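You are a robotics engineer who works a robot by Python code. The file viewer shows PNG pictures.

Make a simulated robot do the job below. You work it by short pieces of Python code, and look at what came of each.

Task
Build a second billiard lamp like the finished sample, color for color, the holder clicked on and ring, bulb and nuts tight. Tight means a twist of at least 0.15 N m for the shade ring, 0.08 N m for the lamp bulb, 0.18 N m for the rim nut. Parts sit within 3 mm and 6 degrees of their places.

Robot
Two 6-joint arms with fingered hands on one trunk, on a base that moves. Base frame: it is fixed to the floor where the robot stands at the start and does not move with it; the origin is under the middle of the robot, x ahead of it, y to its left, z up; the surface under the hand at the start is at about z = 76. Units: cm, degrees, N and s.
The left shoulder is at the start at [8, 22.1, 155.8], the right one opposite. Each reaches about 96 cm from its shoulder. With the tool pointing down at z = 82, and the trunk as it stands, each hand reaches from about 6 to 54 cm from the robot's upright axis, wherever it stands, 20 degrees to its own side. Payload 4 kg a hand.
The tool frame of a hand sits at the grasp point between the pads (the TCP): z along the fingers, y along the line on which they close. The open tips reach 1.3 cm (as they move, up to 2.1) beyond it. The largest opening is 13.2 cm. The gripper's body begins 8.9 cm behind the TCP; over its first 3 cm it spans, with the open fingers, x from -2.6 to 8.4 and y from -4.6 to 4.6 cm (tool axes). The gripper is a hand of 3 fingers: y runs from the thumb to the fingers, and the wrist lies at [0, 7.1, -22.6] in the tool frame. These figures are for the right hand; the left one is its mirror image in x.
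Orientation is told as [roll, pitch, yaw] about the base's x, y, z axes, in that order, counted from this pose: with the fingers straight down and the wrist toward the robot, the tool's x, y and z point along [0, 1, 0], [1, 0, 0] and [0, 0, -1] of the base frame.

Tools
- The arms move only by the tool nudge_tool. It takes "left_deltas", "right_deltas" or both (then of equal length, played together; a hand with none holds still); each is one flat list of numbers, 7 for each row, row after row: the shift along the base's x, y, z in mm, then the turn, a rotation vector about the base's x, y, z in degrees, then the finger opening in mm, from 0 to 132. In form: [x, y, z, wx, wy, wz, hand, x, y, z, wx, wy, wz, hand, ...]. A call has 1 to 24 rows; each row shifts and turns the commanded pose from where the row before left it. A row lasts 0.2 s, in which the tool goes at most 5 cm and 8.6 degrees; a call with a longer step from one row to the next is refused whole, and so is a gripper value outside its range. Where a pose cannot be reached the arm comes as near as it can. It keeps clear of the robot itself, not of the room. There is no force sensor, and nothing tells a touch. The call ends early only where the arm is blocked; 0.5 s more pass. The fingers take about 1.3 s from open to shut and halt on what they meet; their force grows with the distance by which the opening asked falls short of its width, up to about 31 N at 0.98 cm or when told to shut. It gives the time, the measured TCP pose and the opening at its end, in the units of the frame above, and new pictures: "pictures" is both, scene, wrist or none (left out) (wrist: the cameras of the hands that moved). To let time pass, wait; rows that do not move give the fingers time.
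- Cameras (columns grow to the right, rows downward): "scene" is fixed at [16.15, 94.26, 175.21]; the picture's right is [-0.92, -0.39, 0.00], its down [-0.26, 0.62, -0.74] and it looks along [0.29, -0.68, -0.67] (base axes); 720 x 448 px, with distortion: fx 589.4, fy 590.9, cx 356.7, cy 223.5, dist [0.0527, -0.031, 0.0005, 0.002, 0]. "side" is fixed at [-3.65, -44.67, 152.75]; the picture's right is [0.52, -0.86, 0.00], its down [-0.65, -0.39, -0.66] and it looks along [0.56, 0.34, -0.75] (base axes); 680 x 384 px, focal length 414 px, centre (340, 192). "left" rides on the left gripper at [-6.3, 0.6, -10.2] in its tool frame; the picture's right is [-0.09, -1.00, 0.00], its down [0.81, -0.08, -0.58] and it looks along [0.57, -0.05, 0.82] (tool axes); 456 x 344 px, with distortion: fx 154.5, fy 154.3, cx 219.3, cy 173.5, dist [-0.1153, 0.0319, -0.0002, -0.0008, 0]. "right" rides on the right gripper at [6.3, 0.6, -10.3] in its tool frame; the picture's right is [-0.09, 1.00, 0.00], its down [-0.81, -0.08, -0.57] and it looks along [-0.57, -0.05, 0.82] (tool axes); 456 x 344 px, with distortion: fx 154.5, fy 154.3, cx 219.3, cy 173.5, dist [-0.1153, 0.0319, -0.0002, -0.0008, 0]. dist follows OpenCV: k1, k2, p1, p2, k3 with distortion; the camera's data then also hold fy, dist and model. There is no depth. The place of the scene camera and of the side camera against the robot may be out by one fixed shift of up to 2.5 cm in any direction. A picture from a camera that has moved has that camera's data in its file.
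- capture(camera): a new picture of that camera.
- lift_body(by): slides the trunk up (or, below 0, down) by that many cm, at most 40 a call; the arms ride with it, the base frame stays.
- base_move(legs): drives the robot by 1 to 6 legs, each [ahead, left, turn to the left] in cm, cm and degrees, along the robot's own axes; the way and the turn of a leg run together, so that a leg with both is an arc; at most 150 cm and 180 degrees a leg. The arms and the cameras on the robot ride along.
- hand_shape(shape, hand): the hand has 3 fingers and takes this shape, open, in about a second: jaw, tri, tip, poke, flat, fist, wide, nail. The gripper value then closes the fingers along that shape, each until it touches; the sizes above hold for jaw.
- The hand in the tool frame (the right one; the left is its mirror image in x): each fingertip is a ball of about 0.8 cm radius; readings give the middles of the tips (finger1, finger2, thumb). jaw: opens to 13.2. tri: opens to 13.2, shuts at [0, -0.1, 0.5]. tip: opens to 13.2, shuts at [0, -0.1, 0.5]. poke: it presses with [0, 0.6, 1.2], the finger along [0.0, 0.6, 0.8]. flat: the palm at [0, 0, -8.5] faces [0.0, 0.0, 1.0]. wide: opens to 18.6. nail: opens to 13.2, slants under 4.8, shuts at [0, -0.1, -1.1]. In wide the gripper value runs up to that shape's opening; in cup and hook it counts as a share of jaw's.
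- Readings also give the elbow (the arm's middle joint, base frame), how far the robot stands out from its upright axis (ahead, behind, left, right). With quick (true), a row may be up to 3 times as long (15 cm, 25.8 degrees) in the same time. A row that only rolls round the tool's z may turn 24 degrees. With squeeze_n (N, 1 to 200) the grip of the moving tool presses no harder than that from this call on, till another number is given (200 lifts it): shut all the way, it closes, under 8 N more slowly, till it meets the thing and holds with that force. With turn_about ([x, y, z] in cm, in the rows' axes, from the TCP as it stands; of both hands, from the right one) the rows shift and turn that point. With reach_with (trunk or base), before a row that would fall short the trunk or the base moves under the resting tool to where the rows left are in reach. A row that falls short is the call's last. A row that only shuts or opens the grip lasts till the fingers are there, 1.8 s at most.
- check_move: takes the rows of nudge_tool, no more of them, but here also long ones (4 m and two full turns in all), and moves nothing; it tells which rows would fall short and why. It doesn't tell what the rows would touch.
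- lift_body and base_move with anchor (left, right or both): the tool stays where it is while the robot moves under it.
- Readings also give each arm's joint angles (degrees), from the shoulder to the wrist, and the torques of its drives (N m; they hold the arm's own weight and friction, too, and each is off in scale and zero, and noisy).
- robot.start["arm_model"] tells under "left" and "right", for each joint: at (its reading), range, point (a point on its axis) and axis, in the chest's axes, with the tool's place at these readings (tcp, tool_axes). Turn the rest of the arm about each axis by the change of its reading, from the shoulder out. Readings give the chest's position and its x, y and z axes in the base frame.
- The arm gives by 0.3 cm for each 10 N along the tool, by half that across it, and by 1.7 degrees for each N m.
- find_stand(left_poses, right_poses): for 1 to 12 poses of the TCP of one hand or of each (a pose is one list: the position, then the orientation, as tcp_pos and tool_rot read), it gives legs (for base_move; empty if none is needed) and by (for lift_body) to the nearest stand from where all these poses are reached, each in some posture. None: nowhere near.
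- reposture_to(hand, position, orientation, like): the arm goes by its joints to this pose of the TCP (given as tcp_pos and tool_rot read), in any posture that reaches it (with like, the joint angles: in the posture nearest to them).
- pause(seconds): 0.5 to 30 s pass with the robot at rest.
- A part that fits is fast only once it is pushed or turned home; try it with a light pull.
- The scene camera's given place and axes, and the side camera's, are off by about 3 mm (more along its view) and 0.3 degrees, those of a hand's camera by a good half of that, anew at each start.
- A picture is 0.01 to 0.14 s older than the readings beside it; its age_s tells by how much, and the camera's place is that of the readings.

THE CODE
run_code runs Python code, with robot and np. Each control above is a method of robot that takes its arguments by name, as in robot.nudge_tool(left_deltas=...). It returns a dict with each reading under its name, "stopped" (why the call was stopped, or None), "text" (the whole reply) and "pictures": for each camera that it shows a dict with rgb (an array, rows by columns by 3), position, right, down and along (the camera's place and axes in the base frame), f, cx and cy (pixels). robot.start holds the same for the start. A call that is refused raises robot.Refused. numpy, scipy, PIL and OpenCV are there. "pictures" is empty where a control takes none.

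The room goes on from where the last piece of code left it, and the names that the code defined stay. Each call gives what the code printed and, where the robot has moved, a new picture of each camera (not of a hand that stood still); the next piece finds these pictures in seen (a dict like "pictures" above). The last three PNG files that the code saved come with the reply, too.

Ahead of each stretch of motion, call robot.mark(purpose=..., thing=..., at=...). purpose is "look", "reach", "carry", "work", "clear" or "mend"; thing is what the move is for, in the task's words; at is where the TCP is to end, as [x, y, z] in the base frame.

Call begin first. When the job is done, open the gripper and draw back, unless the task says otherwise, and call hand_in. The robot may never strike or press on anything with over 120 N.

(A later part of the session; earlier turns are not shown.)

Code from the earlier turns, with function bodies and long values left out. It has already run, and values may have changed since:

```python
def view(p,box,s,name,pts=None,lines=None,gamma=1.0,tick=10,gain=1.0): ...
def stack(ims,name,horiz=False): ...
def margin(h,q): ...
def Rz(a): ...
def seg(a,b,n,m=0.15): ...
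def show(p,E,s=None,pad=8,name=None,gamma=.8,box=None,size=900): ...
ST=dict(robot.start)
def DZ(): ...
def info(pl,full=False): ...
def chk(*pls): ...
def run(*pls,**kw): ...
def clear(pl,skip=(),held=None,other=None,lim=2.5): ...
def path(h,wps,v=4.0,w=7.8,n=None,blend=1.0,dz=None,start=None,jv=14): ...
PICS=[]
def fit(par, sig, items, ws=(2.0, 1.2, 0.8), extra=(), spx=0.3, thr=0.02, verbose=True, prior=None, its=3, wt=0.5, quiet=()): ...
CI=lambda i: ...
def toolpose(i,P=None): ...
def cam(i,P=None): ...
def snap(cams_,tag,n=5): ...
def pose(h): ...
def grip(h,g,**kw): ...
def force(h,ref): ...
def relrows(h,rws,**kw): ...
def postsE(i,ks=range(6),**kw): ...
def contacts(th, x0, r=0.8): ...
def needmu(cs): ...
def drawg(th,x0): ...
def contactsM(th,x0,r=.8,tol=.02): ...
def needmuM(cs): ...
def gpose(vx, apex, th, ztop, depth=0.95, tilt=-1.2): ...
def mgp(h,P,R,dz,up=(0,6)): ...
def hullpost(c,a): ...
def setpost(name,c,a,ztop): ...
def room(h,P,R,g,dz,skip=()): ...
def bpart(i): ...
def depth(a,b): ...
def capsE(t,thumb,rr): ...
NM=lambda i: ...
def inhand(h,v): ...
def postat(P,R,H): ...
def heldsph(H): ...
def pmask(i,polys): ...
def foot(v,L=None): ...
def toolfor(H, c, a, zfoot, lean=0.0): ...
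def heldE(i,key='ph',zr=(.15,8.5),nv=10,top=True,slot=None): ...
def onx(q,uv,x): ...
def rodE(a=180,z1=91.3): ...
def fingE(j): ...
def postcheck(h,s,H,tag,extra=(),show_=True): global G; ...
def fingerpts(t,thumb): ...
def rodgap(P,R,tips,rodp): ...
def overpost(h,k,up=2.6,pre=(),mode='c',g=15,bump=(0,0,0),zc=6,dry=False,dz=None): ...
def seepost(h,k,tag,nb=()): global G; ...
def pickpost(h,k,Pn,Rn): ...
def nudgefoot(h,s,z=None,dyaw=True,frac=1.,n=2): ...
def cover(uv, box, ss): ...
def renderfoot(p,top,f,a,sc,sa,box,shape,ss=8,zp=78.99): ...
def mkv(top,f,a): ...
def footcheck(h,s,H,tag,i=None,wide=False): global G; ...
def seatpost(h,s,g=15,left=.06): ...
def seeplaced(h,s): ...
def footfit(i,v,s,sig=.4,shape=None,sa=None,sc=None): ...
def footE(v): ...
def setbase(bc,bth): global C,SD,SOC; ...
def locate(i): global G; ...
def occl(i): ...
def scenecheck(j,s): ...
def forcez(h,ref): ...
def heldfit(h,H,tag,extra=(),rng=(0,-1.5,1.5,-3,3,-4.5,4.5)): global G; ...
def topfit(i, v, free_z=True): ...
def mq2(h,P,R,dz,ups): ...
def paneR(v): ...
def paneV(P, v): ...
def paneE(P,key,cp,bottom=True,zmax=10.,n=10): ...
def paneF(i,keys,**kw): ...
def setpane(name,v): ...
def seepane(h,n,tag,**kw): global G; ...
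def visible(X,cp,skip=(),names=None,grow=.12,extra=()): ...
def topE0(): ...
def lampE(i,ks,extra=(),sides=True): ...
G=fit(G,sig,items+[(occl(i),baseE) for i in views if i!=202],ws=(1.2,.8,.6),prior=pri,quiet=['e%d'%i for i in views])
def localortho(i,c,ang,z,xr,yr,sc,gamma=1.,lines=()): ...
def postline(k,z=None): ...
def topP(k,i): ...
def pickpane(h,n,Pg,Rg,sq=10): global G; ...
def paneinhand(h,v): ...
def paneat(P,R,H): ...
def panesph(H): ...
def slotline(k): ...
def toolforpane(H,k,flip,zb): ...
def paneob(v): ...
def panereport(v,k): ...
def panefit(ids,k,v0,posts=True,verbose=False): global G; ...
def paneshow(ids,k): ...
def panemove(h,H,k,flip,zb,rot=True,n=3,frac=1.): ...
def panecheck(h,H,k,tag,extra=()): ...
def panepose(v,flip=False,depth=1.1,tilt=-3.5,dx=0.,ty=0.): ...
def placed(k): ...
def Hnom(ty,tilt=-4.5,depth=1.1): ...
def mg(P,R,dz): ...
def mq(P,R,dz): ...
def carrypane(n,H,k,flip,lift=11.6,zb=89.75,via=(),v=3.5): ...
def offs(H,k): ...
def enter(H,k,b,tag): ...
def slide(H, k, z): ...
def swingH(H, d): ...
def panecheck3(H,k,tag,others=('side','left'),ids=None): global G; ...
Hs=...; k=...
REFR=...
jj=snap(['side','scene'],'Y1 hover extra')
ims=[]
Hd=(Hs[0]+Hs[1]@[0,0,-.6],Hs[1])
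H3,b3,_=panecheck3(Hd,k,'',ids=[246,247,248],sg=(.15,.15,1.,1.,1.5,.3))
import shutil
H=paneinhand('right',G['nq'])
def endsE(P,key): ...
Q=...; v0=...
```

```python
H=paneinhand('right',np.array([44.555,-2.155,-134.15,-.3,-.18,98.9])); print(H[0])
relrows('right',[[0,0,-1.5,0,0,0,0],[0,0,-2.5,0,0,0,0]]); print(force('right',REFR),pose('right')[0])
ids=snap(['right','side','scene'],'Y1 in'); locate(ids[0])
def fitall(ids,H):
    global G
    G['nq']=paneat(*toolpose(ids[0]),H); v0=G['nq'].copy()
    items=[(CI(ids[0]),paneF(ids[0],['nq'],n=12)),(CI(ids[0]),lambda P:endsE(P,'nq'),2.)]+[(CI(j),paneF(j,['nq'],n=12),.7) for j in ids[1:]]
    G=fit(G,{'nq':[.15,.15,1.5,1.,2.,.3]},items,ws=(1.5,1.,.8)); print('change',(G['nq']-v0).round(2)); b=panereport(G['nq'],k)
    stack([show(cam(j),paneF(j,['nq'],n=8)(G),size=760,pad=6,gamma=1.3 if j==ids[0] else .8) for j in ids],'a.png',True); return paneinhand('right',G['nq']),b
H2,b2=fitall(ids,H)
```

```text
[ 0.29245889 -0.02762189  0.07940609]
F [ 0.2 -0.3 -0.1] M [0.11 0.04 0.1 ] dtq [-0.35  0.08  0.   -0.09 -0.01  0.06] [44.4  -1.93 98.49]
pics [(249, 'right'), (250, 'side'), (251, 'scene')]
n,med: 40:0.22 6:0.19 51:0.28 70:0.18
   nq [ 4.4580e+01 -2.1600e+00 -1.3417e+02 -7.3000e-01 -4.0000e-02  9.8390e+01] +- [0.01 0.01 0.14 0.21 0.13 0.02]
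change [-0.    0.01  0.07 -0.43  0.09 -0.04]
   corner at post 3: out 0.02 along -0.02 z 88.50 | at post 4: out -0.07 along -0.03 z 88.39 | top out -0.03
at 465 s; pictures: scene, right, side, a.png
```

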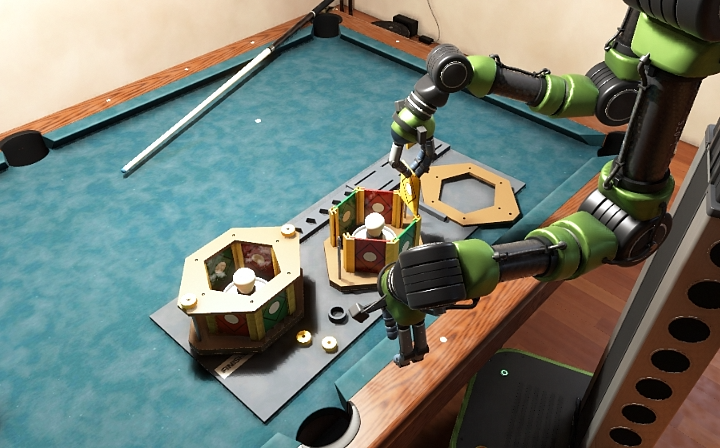

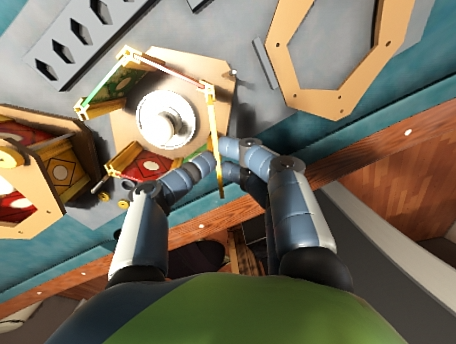

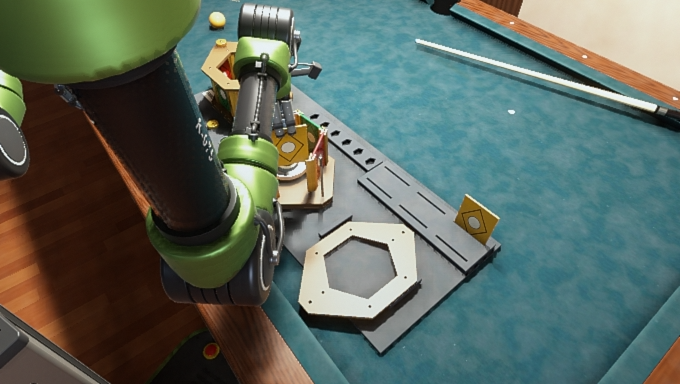

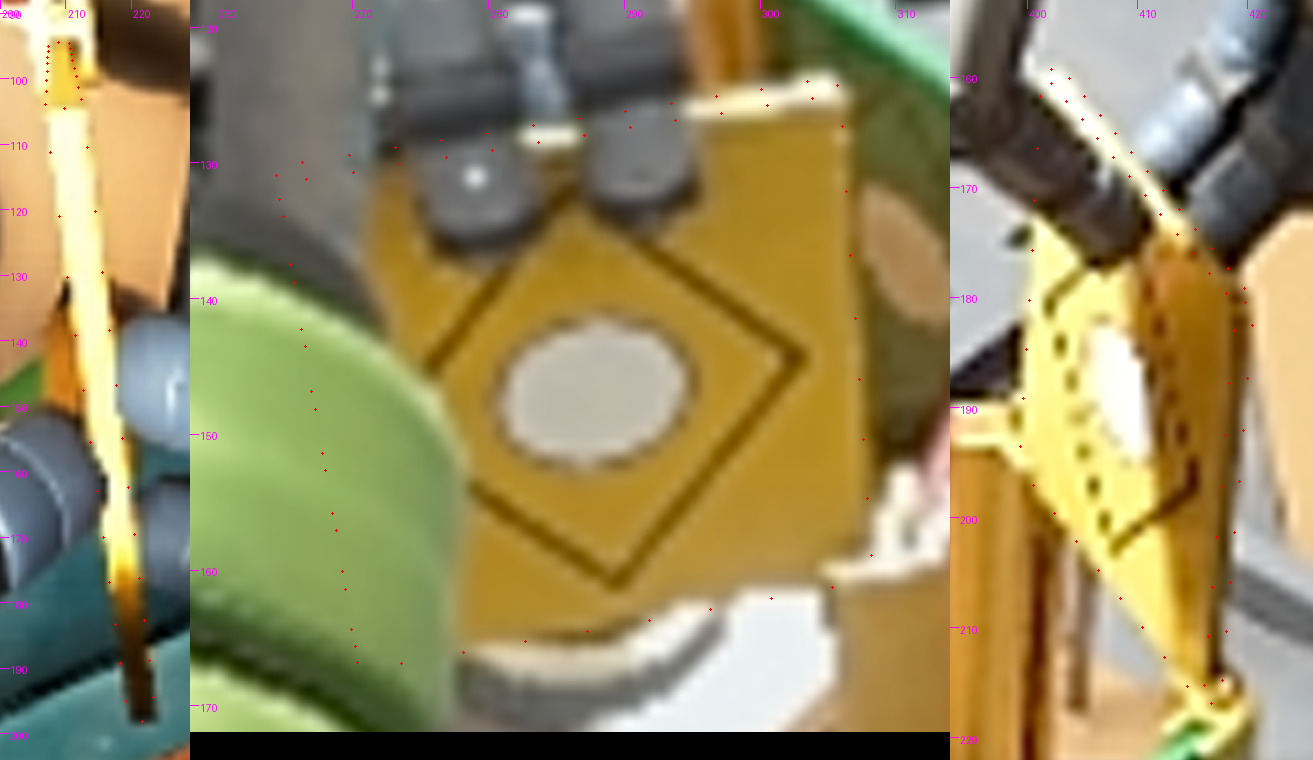

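```python
print(slide(H2,k,88.45))
i,=snap(['right'],'Y1 down'); locate(i); G['nq']=paneat(*toolpose(i),H2)
show(cam(i),np.vstack([paneF(i,['nq'],n=12,bottom=False,zmax=.5)(G),lampE(i,range(6))(G)]),size=800,name='a.png')
```

```text
F [ 0.4 -0.4  0.5] M [0.09 0.13 0.03] dtq [-0.5  -0.49 -0.03 -0.06  0.02 -0.01]
F [ 0.5 -0.3 -0.5] M [0.04 0.05 0.03] dtq [-0.34 -0.05  0.18  0.04 -0.01  0.04] [ 4.4600e+01 -2.0300e+00 -1.3401e+02 -6.5000e-01 -1.0000e-01  8.9150e+01]
F [ 0.6 -1.   0.5] M [0.36 0.13 0.19] dtq [-1.16 -0.15 -0.34 -0.26 -0.08  0.07] [  44.49   -2.23 -134.01   -0.65   -0.     88.88]
True
pics [(252, 'right')]
at 469 s; pictures: scene, right, side, a.png
```

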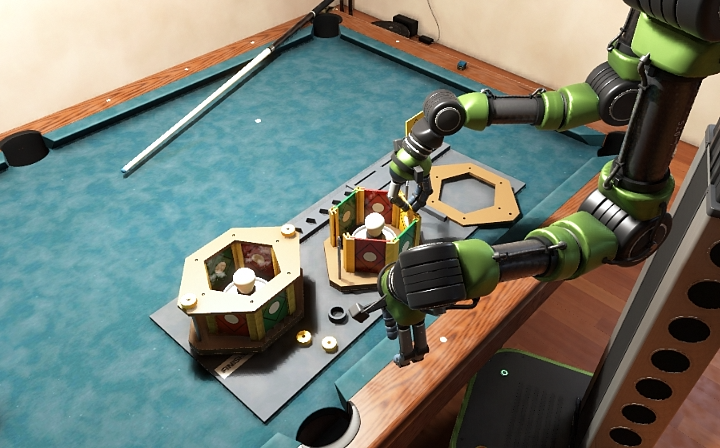

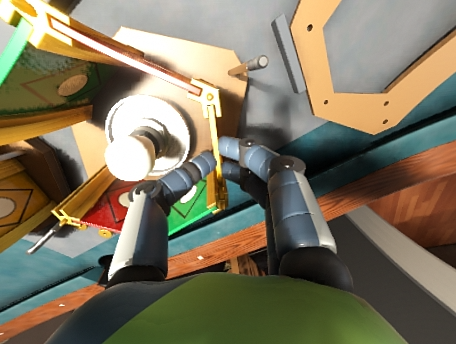

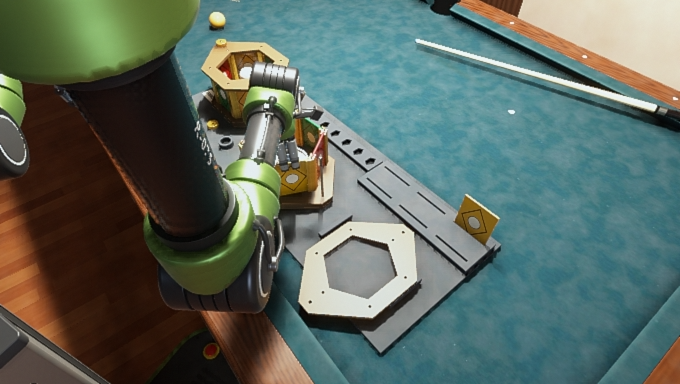

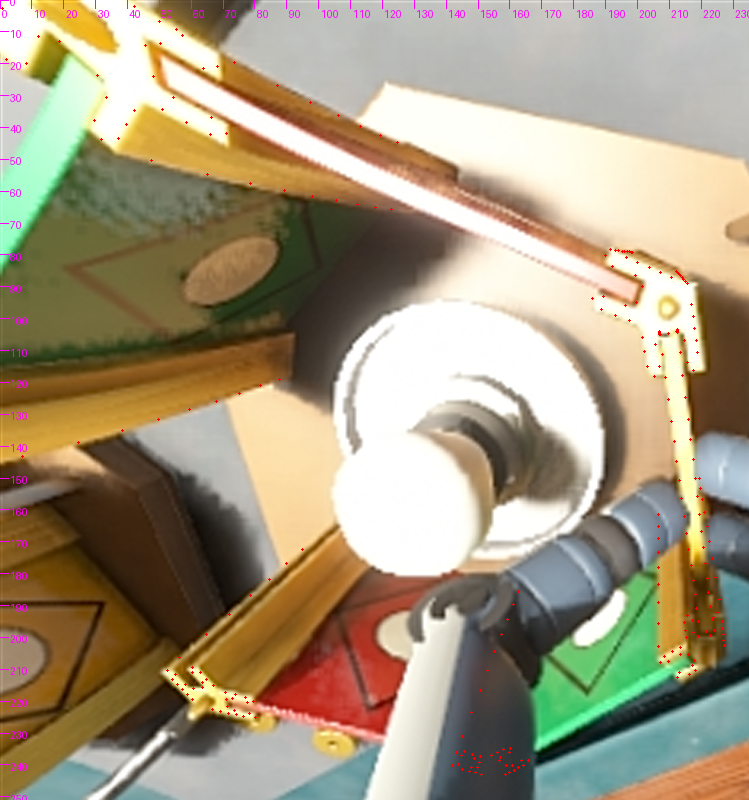

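```python
relrows('right',[[0,0,-1.5,0,0,0,0]]); print(force('right',REFR))
setpane('w3',placed(3))
for ty in (-20,-24):
    Pg,Rg=panepose(G['nY2'],ty=ty,depth=1.3); up=paneR(G['nY2'])@[0,0,1.]; print(ty,[mq(Pg+up*u,Rg,DZ()) for u in (0,2,3)],[mq(*toolforpane(Hnom(ty),0,1,zb),DZ()) for zb in (92,89,79)])
Pg,Rg=panepose(G['nY2'],ty=-22,depth=1.3)
P,R=pose('right')
pl=path('right',[(P+[0,0,5],R,20,'c',2.),(Pg+up*3.0,Rg,20,'c',None,[1.5,0,5])],v=4,start=(P,R,np.array(ST['right_joint angles']),20)); info(pl,True); clear(pl)
```

```text
F [-0.3 -1.   3.3] M [ 0.17 -0.07  0.05] dtq [-0.52 -0.58 -1.49  0.   -0.19  0.06]
-20 [(7, 60), (5, 64), (4, 66)] [(8, 73), (11, 69), (23, 46)]
-24 [(10, 57), (7, 62), (6, 64)] [(9, 71), (12, 66), (26, 41)]
right 15 rows; max step 42.6 mm 6.7 deg min margin 5 max dq 8 end q [ 32.  20.   0.  65.  28. -60. 167.] max tilt 24
   [44.3 -2.  89. ] [   3.   -4. -135.] 20 [-28.  -3.   0.  97.   9. -58. 160.]
   [44.3 -2.  89.5] [   3.   -4. -135.] 20 [-28.  -4.   0.  97.   9. -59. 160.]
   [44.3 -2.  90.9] [   3.   -4. -135.] 20 [-28.  -4.   0. 100.   9. -61. 160.]
   [44.4 -2.3 92.9] [   3.   -4. -135.] 20 [-28.  -4.   0. 103.   9. -65. 161.]
   [45.2 -4.1 94.5] [   1.   -4. -138.] 20 [-24.  -4.   0. 106.  10. -67. 161.]
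   [46.7 -7.6 95.6] [  -1.   -3. -144.] 20 [-18.  -3.   0. 107.  13. -69. 161.]
   [ 48.2 -11.3  96.3] [  -4.   -3. -150.] 20 [-10.  -2.   0. 107.  15. -71. 161.]
   [ 49.6 -15.1  96.6] [  -6.   -3. -156.] 20 [ -4.  -1.   0. 106.  18. -72. 161.]
   [ 50.8 -18.9  96.6] [  -9.   -3. -162.] 20 [  3.   1.   0. 104.  20. -72. 162.]
   [ 52.  -22.6  96.2] [ -11.   -4. -168.] 20 [  9.   3.   0. 101.  21. -72. 163.]
   [ 53.1 -26.4  95.4] [ -14.   -4. -174.] 20 [ 14.   5.   0.  97.  23. -72. 164.]
   [ 54.  -30.2  94.3] [ -16.   -5. -180.] 20 [ 19.   8.   0.  91.  24. -70. 165.]
   [ 54.8 -33.9  92.8] [-18.  -7. 174.] 20 [ 24.  11.   0.  84.  25. -68. 166.]
   [ 55.6 -37.7  91. ] [-20.  -8. 168.] 20 [ 28.  15.   0.  76.  27. -65. 166.]
   [ 56.1 -40.5  89.4] [-22.  -9. 164.] 20 [ 31.  18.   0.  68.  28. -61. 167.]
   [ 56.2 -41.4  88.8] [-22. -10. 162.] 20 [ 32.  20.   0.  65.  28. -60. 167.]
  clear right {'bulb2': (2.1, 'finger', 0), 's4': (1.9, 'finger', 1), 's3': (1.7, 'finger', 1), 'w3': (0.7, 'finger', 0), 'Y2': (1.2, 'finger', 15)}
at 469 s; pictures: scene, side
```

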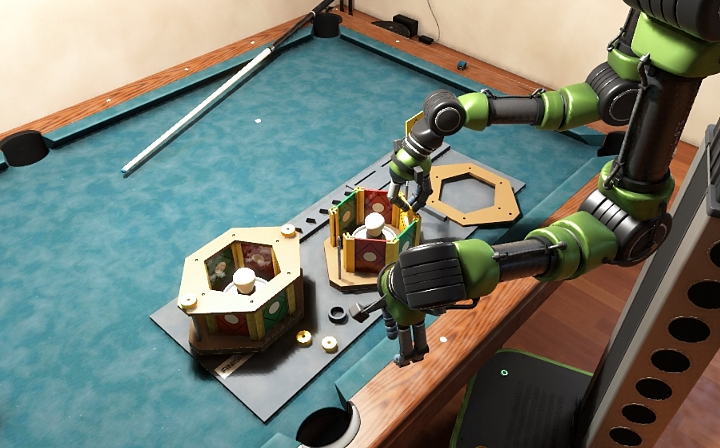

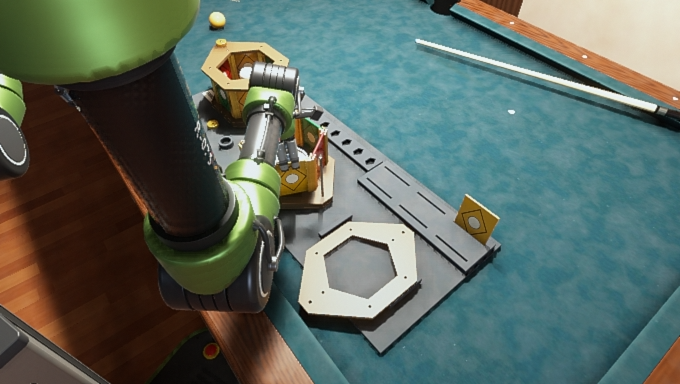

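```python
robot.mark(purpose='clear',thing='yellow pane',at=[44.3,-2.0,94.0])
grip('right',20)
robot.mark(purpose='reach',thing='yellow pane',at=[float(x) for x in Pg])
P,R=pose('right')
pl=path('right',[(P+[0,0,5],R,20,'c',2.),(Pg+up*3.0,Rg,20,'c',None,[1.5,0,5])],v=4); chk(pl)
if run(pl): Pg,Rg=seepane('right','Y2','Y2 hover',ty=-22,depth=1.3); print(ST['right_joint angles'],G['e%d'%(len(PICS)-1)].round(2))
```

```text
right width 1.97 tips [[1.25, 1.78, 0.53], [-1.25, 1.84, 0.52], [0.04, -1.91, 0.38]] tcp [44.38, -1.92, 88.93] [2.7, -4.0, -134.8]
every row is in reach
right fingertips at the last pose, as now bent (base frame): [[54.1, -41.7, 88.1], [54.9, -39.6, 89.0], [57.9, -41.8, 88.0]]
  right at [ 56.28 -41.46  88.79] [-22.0, -10.0, 162.3] err [ 0.07 -0.02 -0.04] [-0.1  0.3  0. ] w 2.05
pics [(253, 'right')]
n,med: 48:0.13
   nY2 [ 55.97 -41.23 160.98  -0.    -6.19  86.74] +- [0.01 0.04 0.17 0.1  0.16 0.04]
to go (tool) [ 1.19 -0.23  2.72] [-0.1 -0.5  0. ]
[31.9, 19.7, 0.0, 64.6, 27.9, -59.8, 166.6] [-0.    0.05  0.    0.04 -0.06 -0.03]
at 475 s; pictures: scene, right, side, a.png
```

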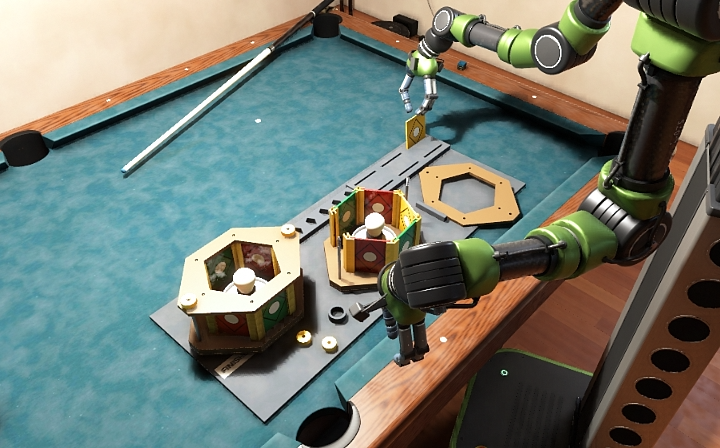

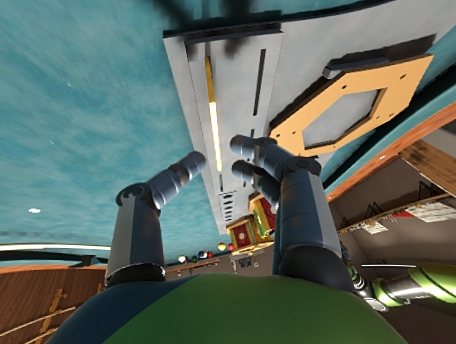

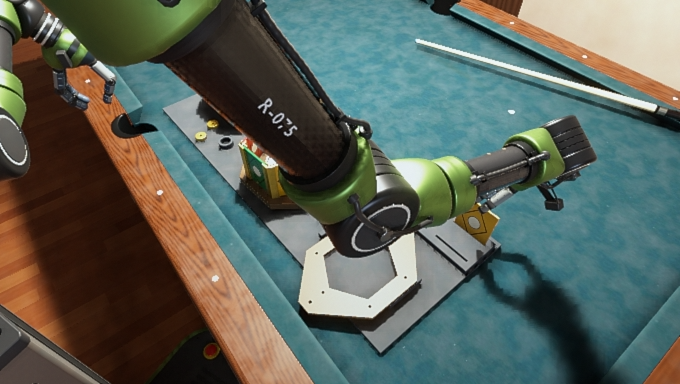

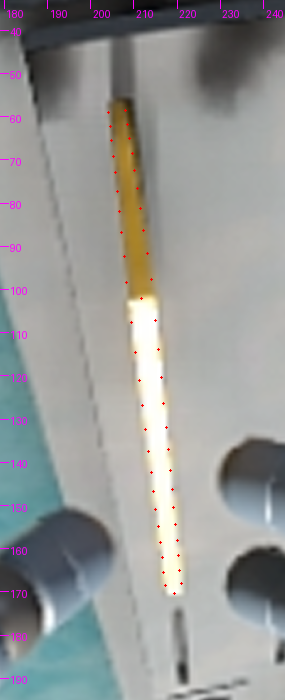

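```python
H=pickpane('right','Y2',Pg,Rg); print(H[0].round(2),H[1].round(3),ST['right_joint angles'])
k,flip=0,1
Hs=swingH(H,.5)
P,R=pose('right'); up=paneR(G['nY2'])@[0,0,1.]; Pt,Rt=toolforpane(Hs,k,flip,90.1)
wps=[(P+up*2.6,R,0,'c',1.4),(P+up*9+[1,5,0],Rz(12)@R,0,'c',3.5),(Pt+[0,0,2.8],Rt,0,'c',4,[1.5,0,3]),(Pt,Rt,0,'c',1.4)]
pl=path('right',wps); info(pl,True); clear(pl,held=panesph(H))
```

```text
right at [ 56.03 -41.42  85.76] [-21.9, -9.4, 162.3] err [ 0.08 -0.02 -0.09] [-0.3  0.1  0. ] w 2.05
  right width 0.13 tips [[1.18, 0.67, 0.59], [-1.16, 0.67, 0.48], [0.01, -0.95, 0.35]] tcp [55.84, -41.32, 85.7] [-21.9, -9.5, 162.3]
pics [(254, 'right')]
n,med: 36:0.10
   nY2 [ 5.6020e+01 -4.1270e+01  1.6092e+02 -1.0000e-02 -7.1100e+00  8.6750e+01] +- [0.02 0.04 0.16 0.1  0.16 0.03]
[-0.46  0.02 -0.92] [[-0.006  0.928 -0.372]
 [ 0.999  0.023  0.042]
 [ 0.047 -0.372 -0.927]] [32.1, 20.2, 0.0, 58.6, 30.0, -54.6, 162.9]
right 20 rows; max step 41.5 mm 5.0 deg min margin 3 max dq 5 end q [-23.  27.   0.  71.  32. -70. 161.] max tilt 24
   [ 55.9 -41.3  85.7] [-22.  -9. 162.] 0 [ 32.  20.   0.  59.  30. -55. 163.]
   [ 55.9 -41.3  86.1] [-22.  -9. 162.] 0 [ 32.  20.   0.  60.  29. -56. 164.]
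   [ 56.  -41.3  87.1] [-22.  -9. 162.] 0 [ 32.  20.   0.  62.  29. -57. 165.]
   [ 56.3 -40.7  88.9] [-22.  -9. 164.] 0 [ 31.  19.   0.  66.  28. -61. 166.]
   [ 56.9 -39.1  91.4] [-22.  -9. 168.] 0 [ 29.  19.   0.  70.  28. -65. 166.]
   [ 57.6 -36.7  93.9] [-22.  -9. 173.] 0 [ 27.  19.   0.  74.  28. -70. 166.]
   [ 58.  -33.5  95.9] [-22.  -9. 178.] 0 [ 23.  19.   0.  78.  29. -74. 166.]
   [ 58.3 -29.6  97.3] [ -22.   -9. -178.] 0 [ 19.  18.   0.  82.  29. -76. 167.]
   [ 58.5 -25.7  98.5] [ -23.   -8. -173.] 0 [ 15.  17.   0.  85.  29. -77. 168.]
   [ 58.6 -21.8  99.6] [ -23.   -7. -169.] 0 [ 11.  17.   0.  87.  29. -78. 168.]
   [ 58.6 -17.8 100.4] [ -23.   -7. -164.] 0 [  6.  17.   0.  88.  29. -79. 169.]
   [ 58.5 -13.9 101.2] [ -23.   -6. -160.] 0 [  2.  18.   0.  88.  30. -79. 169.]
   [ 58.3 -10.  101.7] [ -23.   -6. -155.] 0 [ -2.  18.   0.  88.  30. -79. 169.]
   [ 58.   -6.1 102.1] [ -23.   -5. -151.] 0 [ -7.  20.   0.  87.  30. -79. 168.]
   [ 57.7  -2.2 102.2] [ -23.   -5. -147.] 0 [-11.  21.   0.  85.  30. -78. 168.]
   [ 57.3   1.8 102.3] [ -22.   -4. -142.] 0 [-15.  23.   0.  83.  31. -77. 167.]
   [ 56.8   5.7 102.1] [ -22.   -3. -138.] 0 [-19.  24.   0.  79.  31. -76. 166.]
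   [ 56.3   8.6 101.5] [ -22.   -3. -134.] 0 [-22.  26.   0.  76.  32. -74. 164.]
   [ 56.2   9.6 100.4] [ -22.   -3. -133.] 0 [-23.  27.   0.  73.  32. -72. 163.]
   [56.2  9.6 99.4] [ -22.   -3. -133.] 0 [-23.  27.   0.  71.  32. -70. 162.]
   [56.2  9.6 99. ] [ -22.   -3. -133.] 0 [-23.  27.   0.  71.  32. -70. 161.]
  clear right {'tray': (-0.0, 'held', 0), 'prack': (-1.1, 'held', 0), 's1': (0.9, 'held', 20), 's1pin': (0.4, 'held', 20), 's0': (0.9, 'held', 20), 's0pin': (0.4, 'held', 20), 'w5': (1.4, 'held', 20), 'w1': (1.4, 'held', 20)}
at 478 s; pictures: scene, right, side, b.png
```

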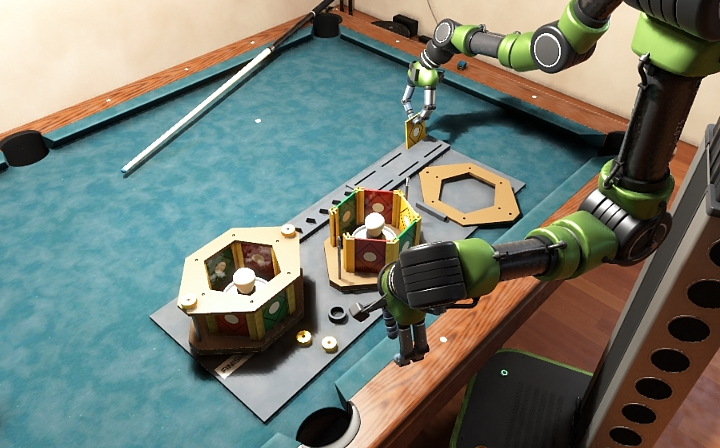

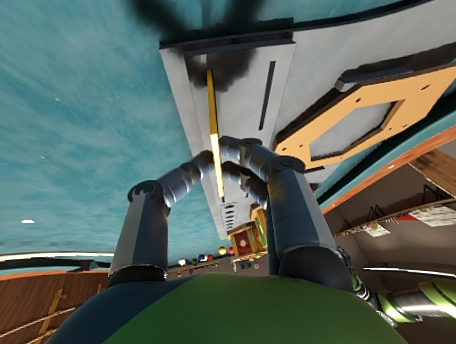

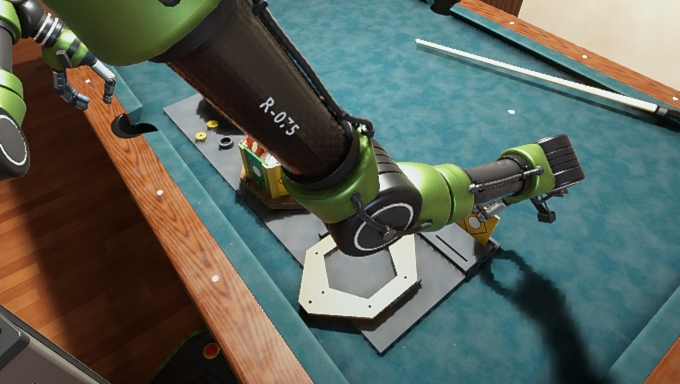

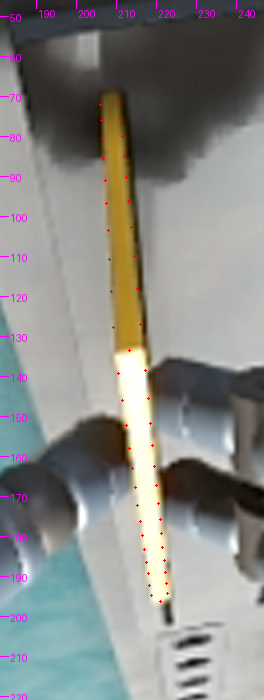

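```python
nrm=Rz(161)@[1,0,0]
wps=[(P+nrm*.2+[0,0,.5],R,0,'c',.8),(P+nrm*.25+[0,0,2.8],R,0,'c',1.4),(P+up*9+[1,5,0],Rz(17)@R,0,'c',3.5),([58.5,-10,102],Rz(-14)@Rt,0,'c',4),(Pt+[0,0,2.8],Rt,0,'c',4,[0,0,.6]),(Pt,Rt,0,'c',1.4)]
pl=path('right',wps); info(pl); clear(pl,held=panesph(H)); chk(pl)
robot.mark(purpose='carry',thing='yellow pane',at=[float(x) for x in toolforpane(Hs,k,flip,79)[0]])
if np.nanmin([margin('right',q) for q in pl['q']])>3 and run(pl,squeeze_n=12):
    REFR=dict(ST); H,b,ids=panecheck('right',Hs,k,'Y2 hover over slots')
```

```text
right 21 rows; max step 38.8 mm 6.8 deg min margin 6 max dq 5 end q [-23.  27.   0.  71.  32. -70. 161.] max tilt 24
  clear right {'tray': (-0.0, 'held', 0), 'prack': (-1.1, 'held', 0), 's1': (0.9, 'held', 21), 's1pin': (0.4, 'held', 21), 's0': (0.9, 'held', 21), 's0pin': (0.4, 'held', 21), 'w5': (1.4, 'held', 21), 'w1': (1.4, 'held', 21)}
every row is in reach
right fingertips at the last pose, as now bent (base frame): [[56.3, 8.3, 98.1], [54.8, 9.8, 99.1], [56.7, 10.2, 98.7]]
  right at [56.31  9.41 98.96] [-22.0, -2.9, -133.6] err [ 0.13 -0.15 -0.06] [ 0.1  0.1 -0.3] w 0.13
pics [(255, 'right')]
pane [  56.26    9.4  -134.82   -0.37   -1.27  100.09] change [-0.01 -0.06  0.08 -0.25 -1.17  0.04]
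   corner at post 0: out -0.30 along -0.19 z 90.12 | at post 1: out -0.27 along -0.19 z 90.17 | top out -0.07
at 483 s; pictures: scene, right, side, a.png
```

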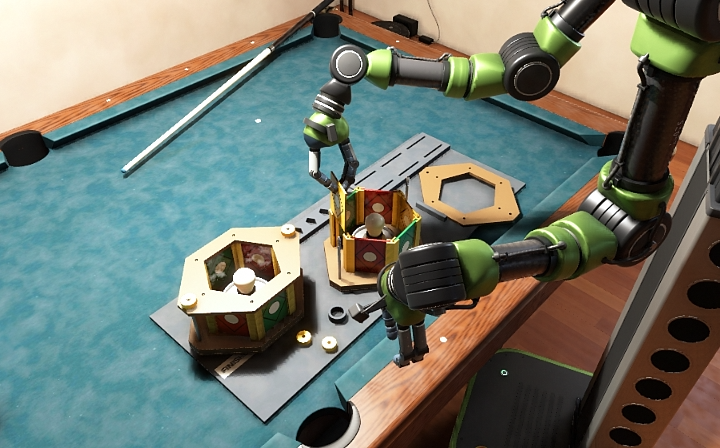

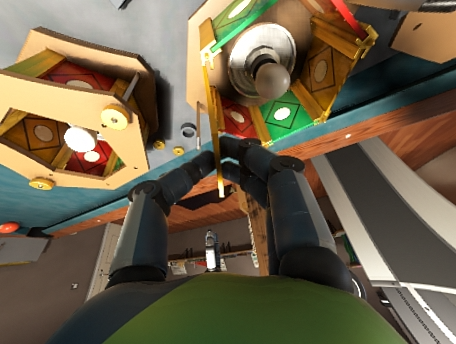

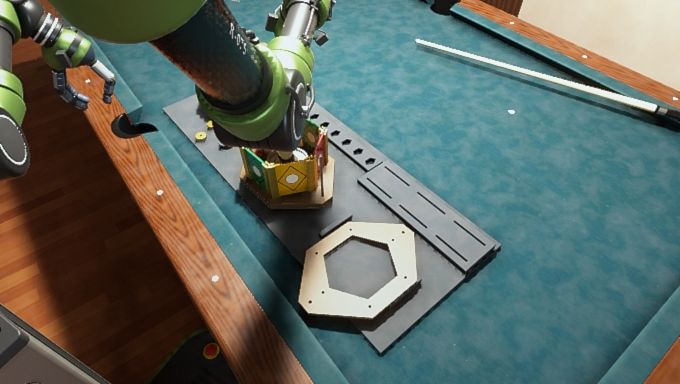

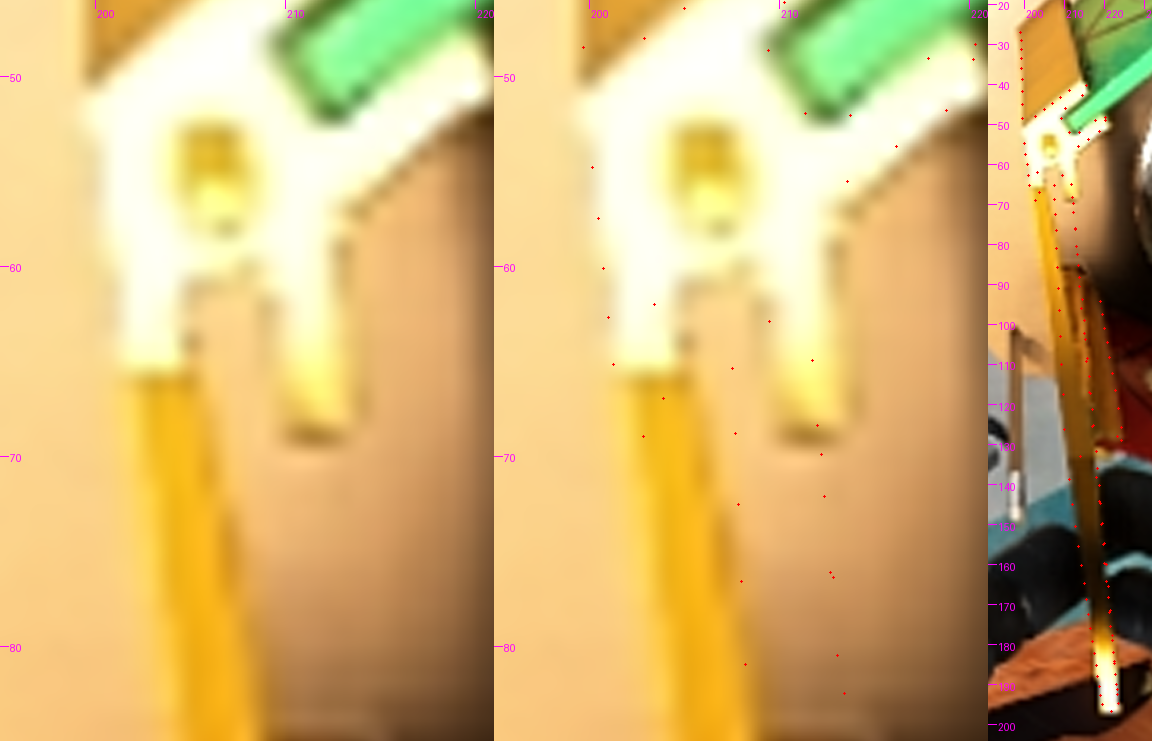

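```python
v0=paneat(*toolpose(255),Hs); v0[4]+=3.2
b=panefit([255],k,v0); paneshow([255],k); H=paneinhand('right',G['nq']); print(H[0].round(2),H[1].round(3))
```

```text
pane [  56.19    9.48 -134.95   -0.94    1.91  100.03] change [-0.05 -0.   -0.02 -0.81 -1.21 -0.02]
   corner at post 0: out 0.25 along 0.01 z 90.02 | at post 1: out 0.29 along 0.01 z 90.15 | top out -0.07
[-0.49  0.07 -0.88] [[ 0.01   0.933 -0.359]
 [ 0.996  0.023  0.085]
 [ 0.088 -0.358 -0.929]]
at 483 s; pictures: a.png
```

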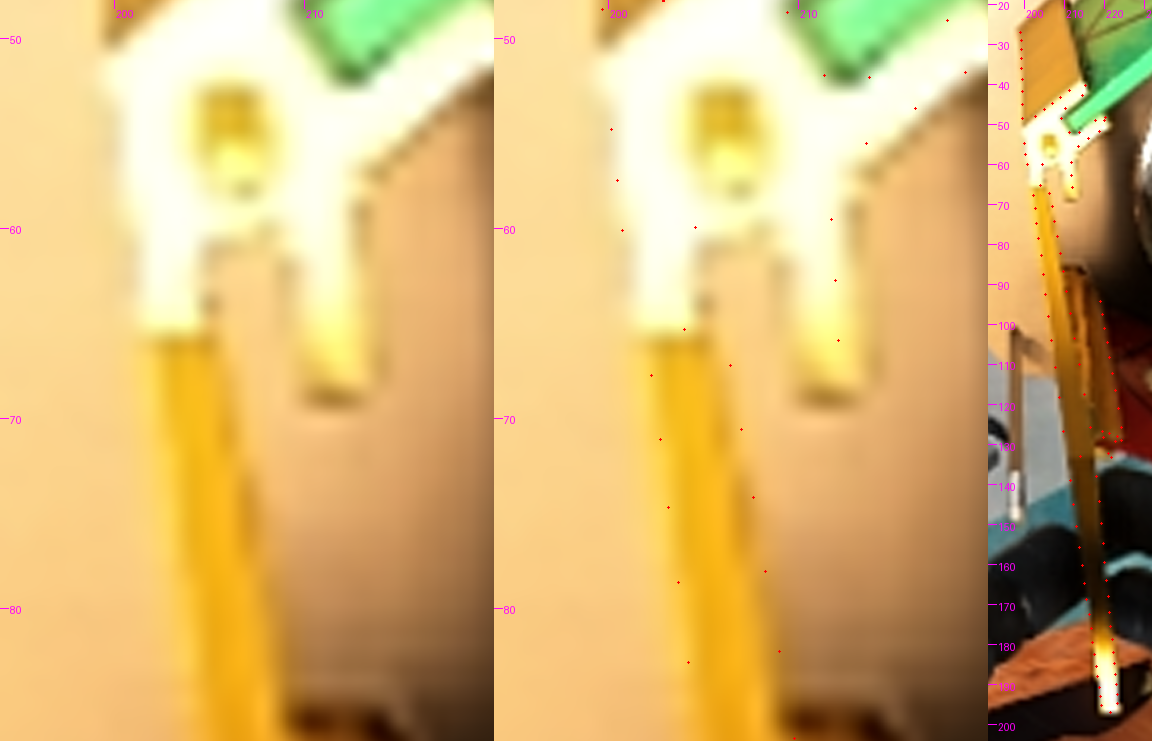

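```python
v=G['nq'].copy(); v[4]=2.15; v[3]=-.7; panereport(v,k); H=paneinhand('right',v)
panemove('right',H,k,flip,89.2,rot=True,n=3)
H,b,ids=panecheck('right',H,k,'Y2 close')
```

```text
corner at post 0: out 0.29 along -0.03 z 90.03 | at post 1: out 0.33 along -0.03 z 90.14 | top out -0.07
shift [-0.8  1.2 -8.8] [-2.02  1.02  0.31]
pics [(256, 'right')]
pane [  56.13    9.57 -134.55   -0.18    0.25   99.26] change [-0.01 -0.01 -0.16 -0.18  0.28  0.01]
   corner at post 0: out 0.01 along -0.01 z 89.30 | at post 1: out -0.01 along -0.01 z 89.32 | top out -0.04
at 484 s; pictures: scene, right, side, a.png
```

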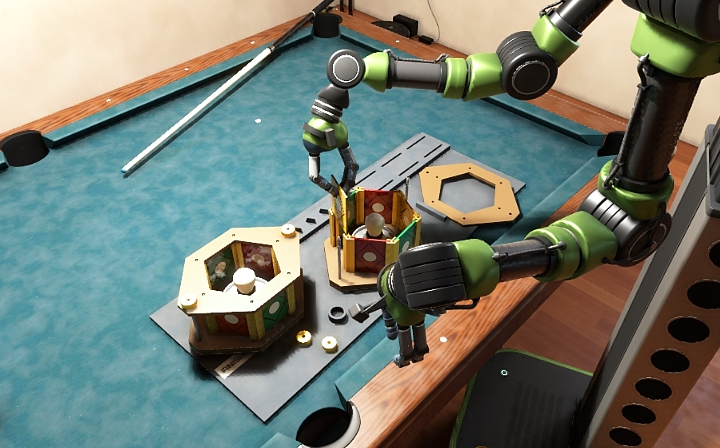

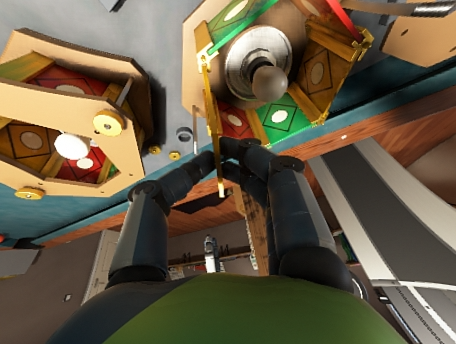

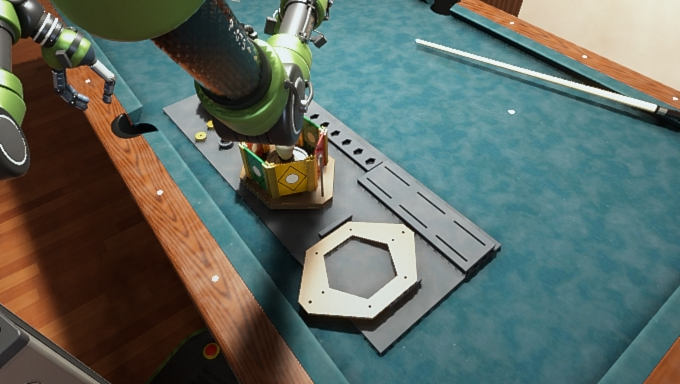

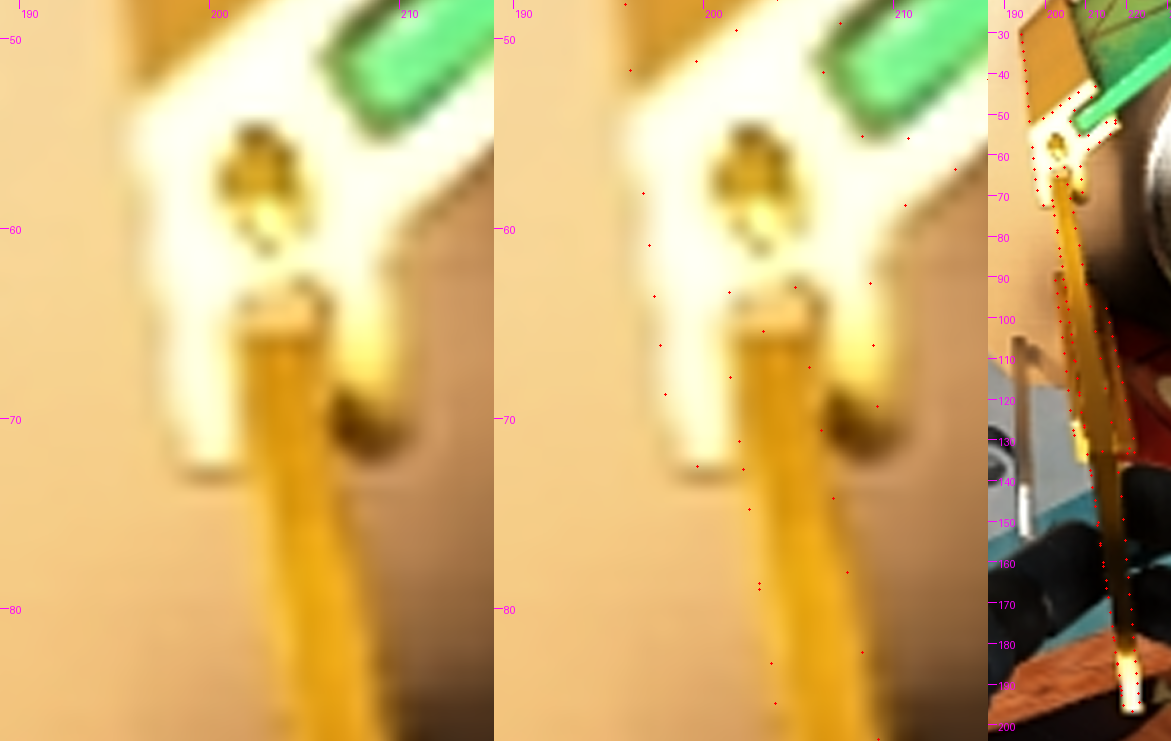

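```python
P,R=pose('right'); clear(path('right',[(P-[0,0,10.3],R,0)]))
H2,b2,ids=enter(H,k,b,'Y2 5 mm in')
if forcez('right',REFR)<3 and b2[:,2].max()<88.8: print(slide(H,k,b2[:,2].mean()))
```

```text
clear right {'s0': (1.3, 'finger', 5), 's1': (1.5, 'finger', 4)}
F [-1.2 -2.6  1.9] M [ 0.33 -0.12  0.05] dtq [-1.15  0.72 -0.99 -0.12  0.24  0.08]
pics [(257, 'right')]
pane [  56.08    9.59 -134.73   -0.54   -0.28   98.43] change [-0.07 -0.01 -0.13 -0.34 -0.48 -0.  ]
   corner at post 0: out -0.11 along 0.11 z 88.44 | at post 1: out -0.10 along 0.10 z 88.52 | top out -0.06
F [-0.5 -1.8  1.4] M [ 0.15 -0.01 -0.03] dtq [-0.89  0.1  -0.43  0.01  0.16 -0.01]
F [ 0.2 -0.8  0.8] M [ 0.14 -0.08 -0.01] dtq [-0.58  0.2  -0.85 -0.02 -0.1   0.05] [ 5.5990e+01  9.6100e+00 -1.3468e+02  4.0000e-02  2.9000e-01  8.9210e+01]
F [-0.6 -2.   2.9] M [ 0.09 -0.2  -0.09] dtq [-0.86  0.46 -2.11  0.07  0.01  0.02] [  56.01    9.71 -134.6    -0.16    0.28   88.93]
True
at 490 s; pictures: scene, right, side, a.png
```

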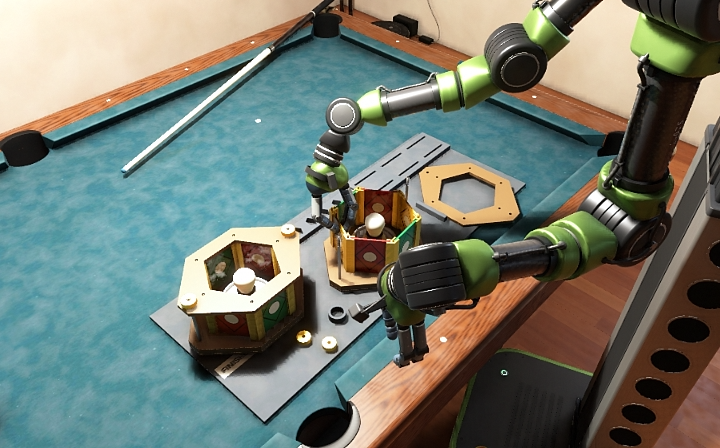

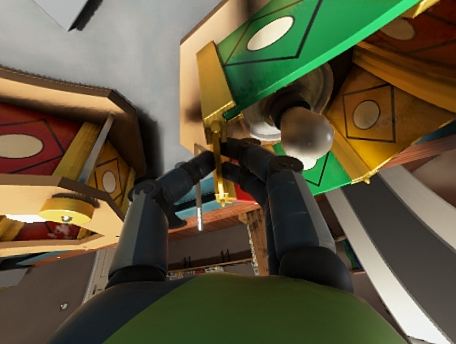

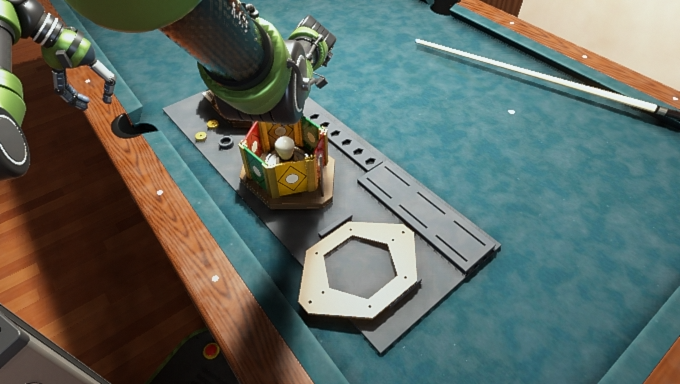

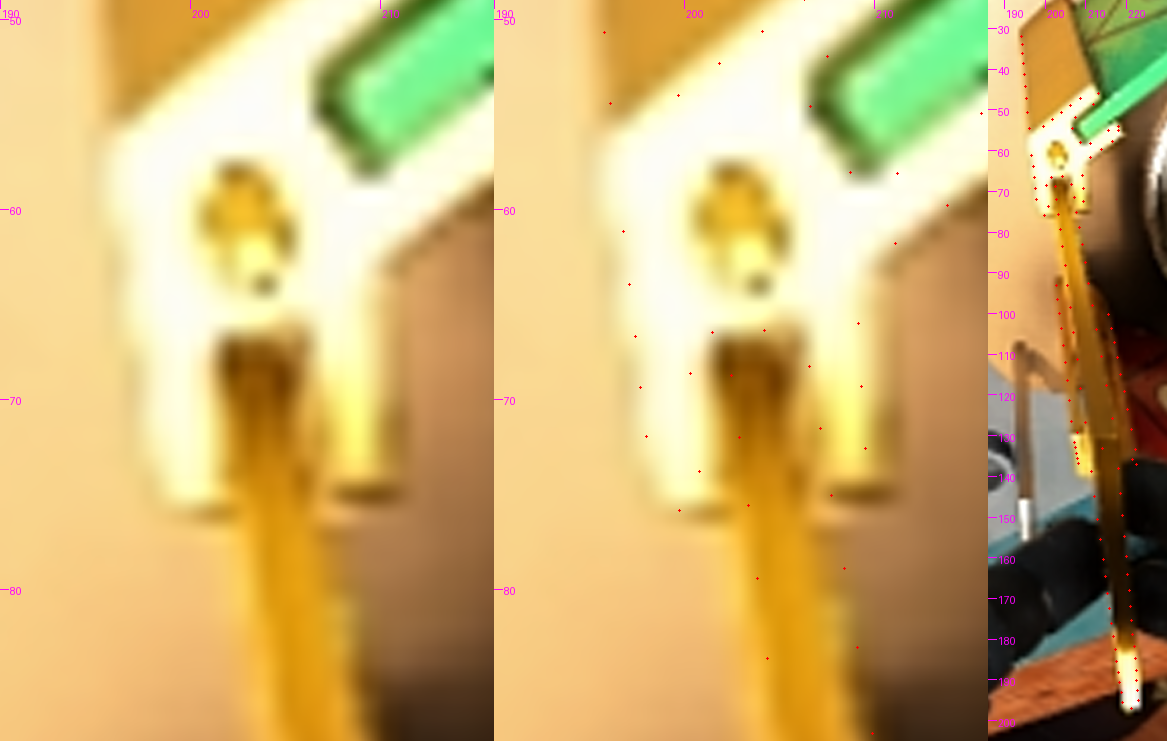

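```python
setpane('w0',placed(0))
print({k_:np.round(G[k_],2) for k_ in G if k_.startswith('r') or k_.startswith('m')})
ims=[view(cam(253),(260,40,450,170),5,None,gamma=.6),view(cam(224),(240,110,420,265),4.2,None,gamma=.6)]
stack(ims,'a.png',True)
ims=[view(cam(235),(225,0,430,170),4,None,gamma=.6),view(cam(251),(405,150,535,240),6,None,gamma=.6)]
stack(ims,'b.png',True)
j,=snap(['side'],'rim'); view(cam(j),(285,200,440,335),6,None,gamma=.6).save('c.png')
```

```text
{'rv': np.float64(9.51), 'ro': np.float64(11.78), 'ri': np.float64(7.98), 'rc': array([ 35.78, -24.51,  78.48]), 'rth': np.float64(-18.99), 'rt': array([-4.54,  1.52])}
pics [(258, 'side')]
at 490 s; pictures: a.png, b.png, c.png
```

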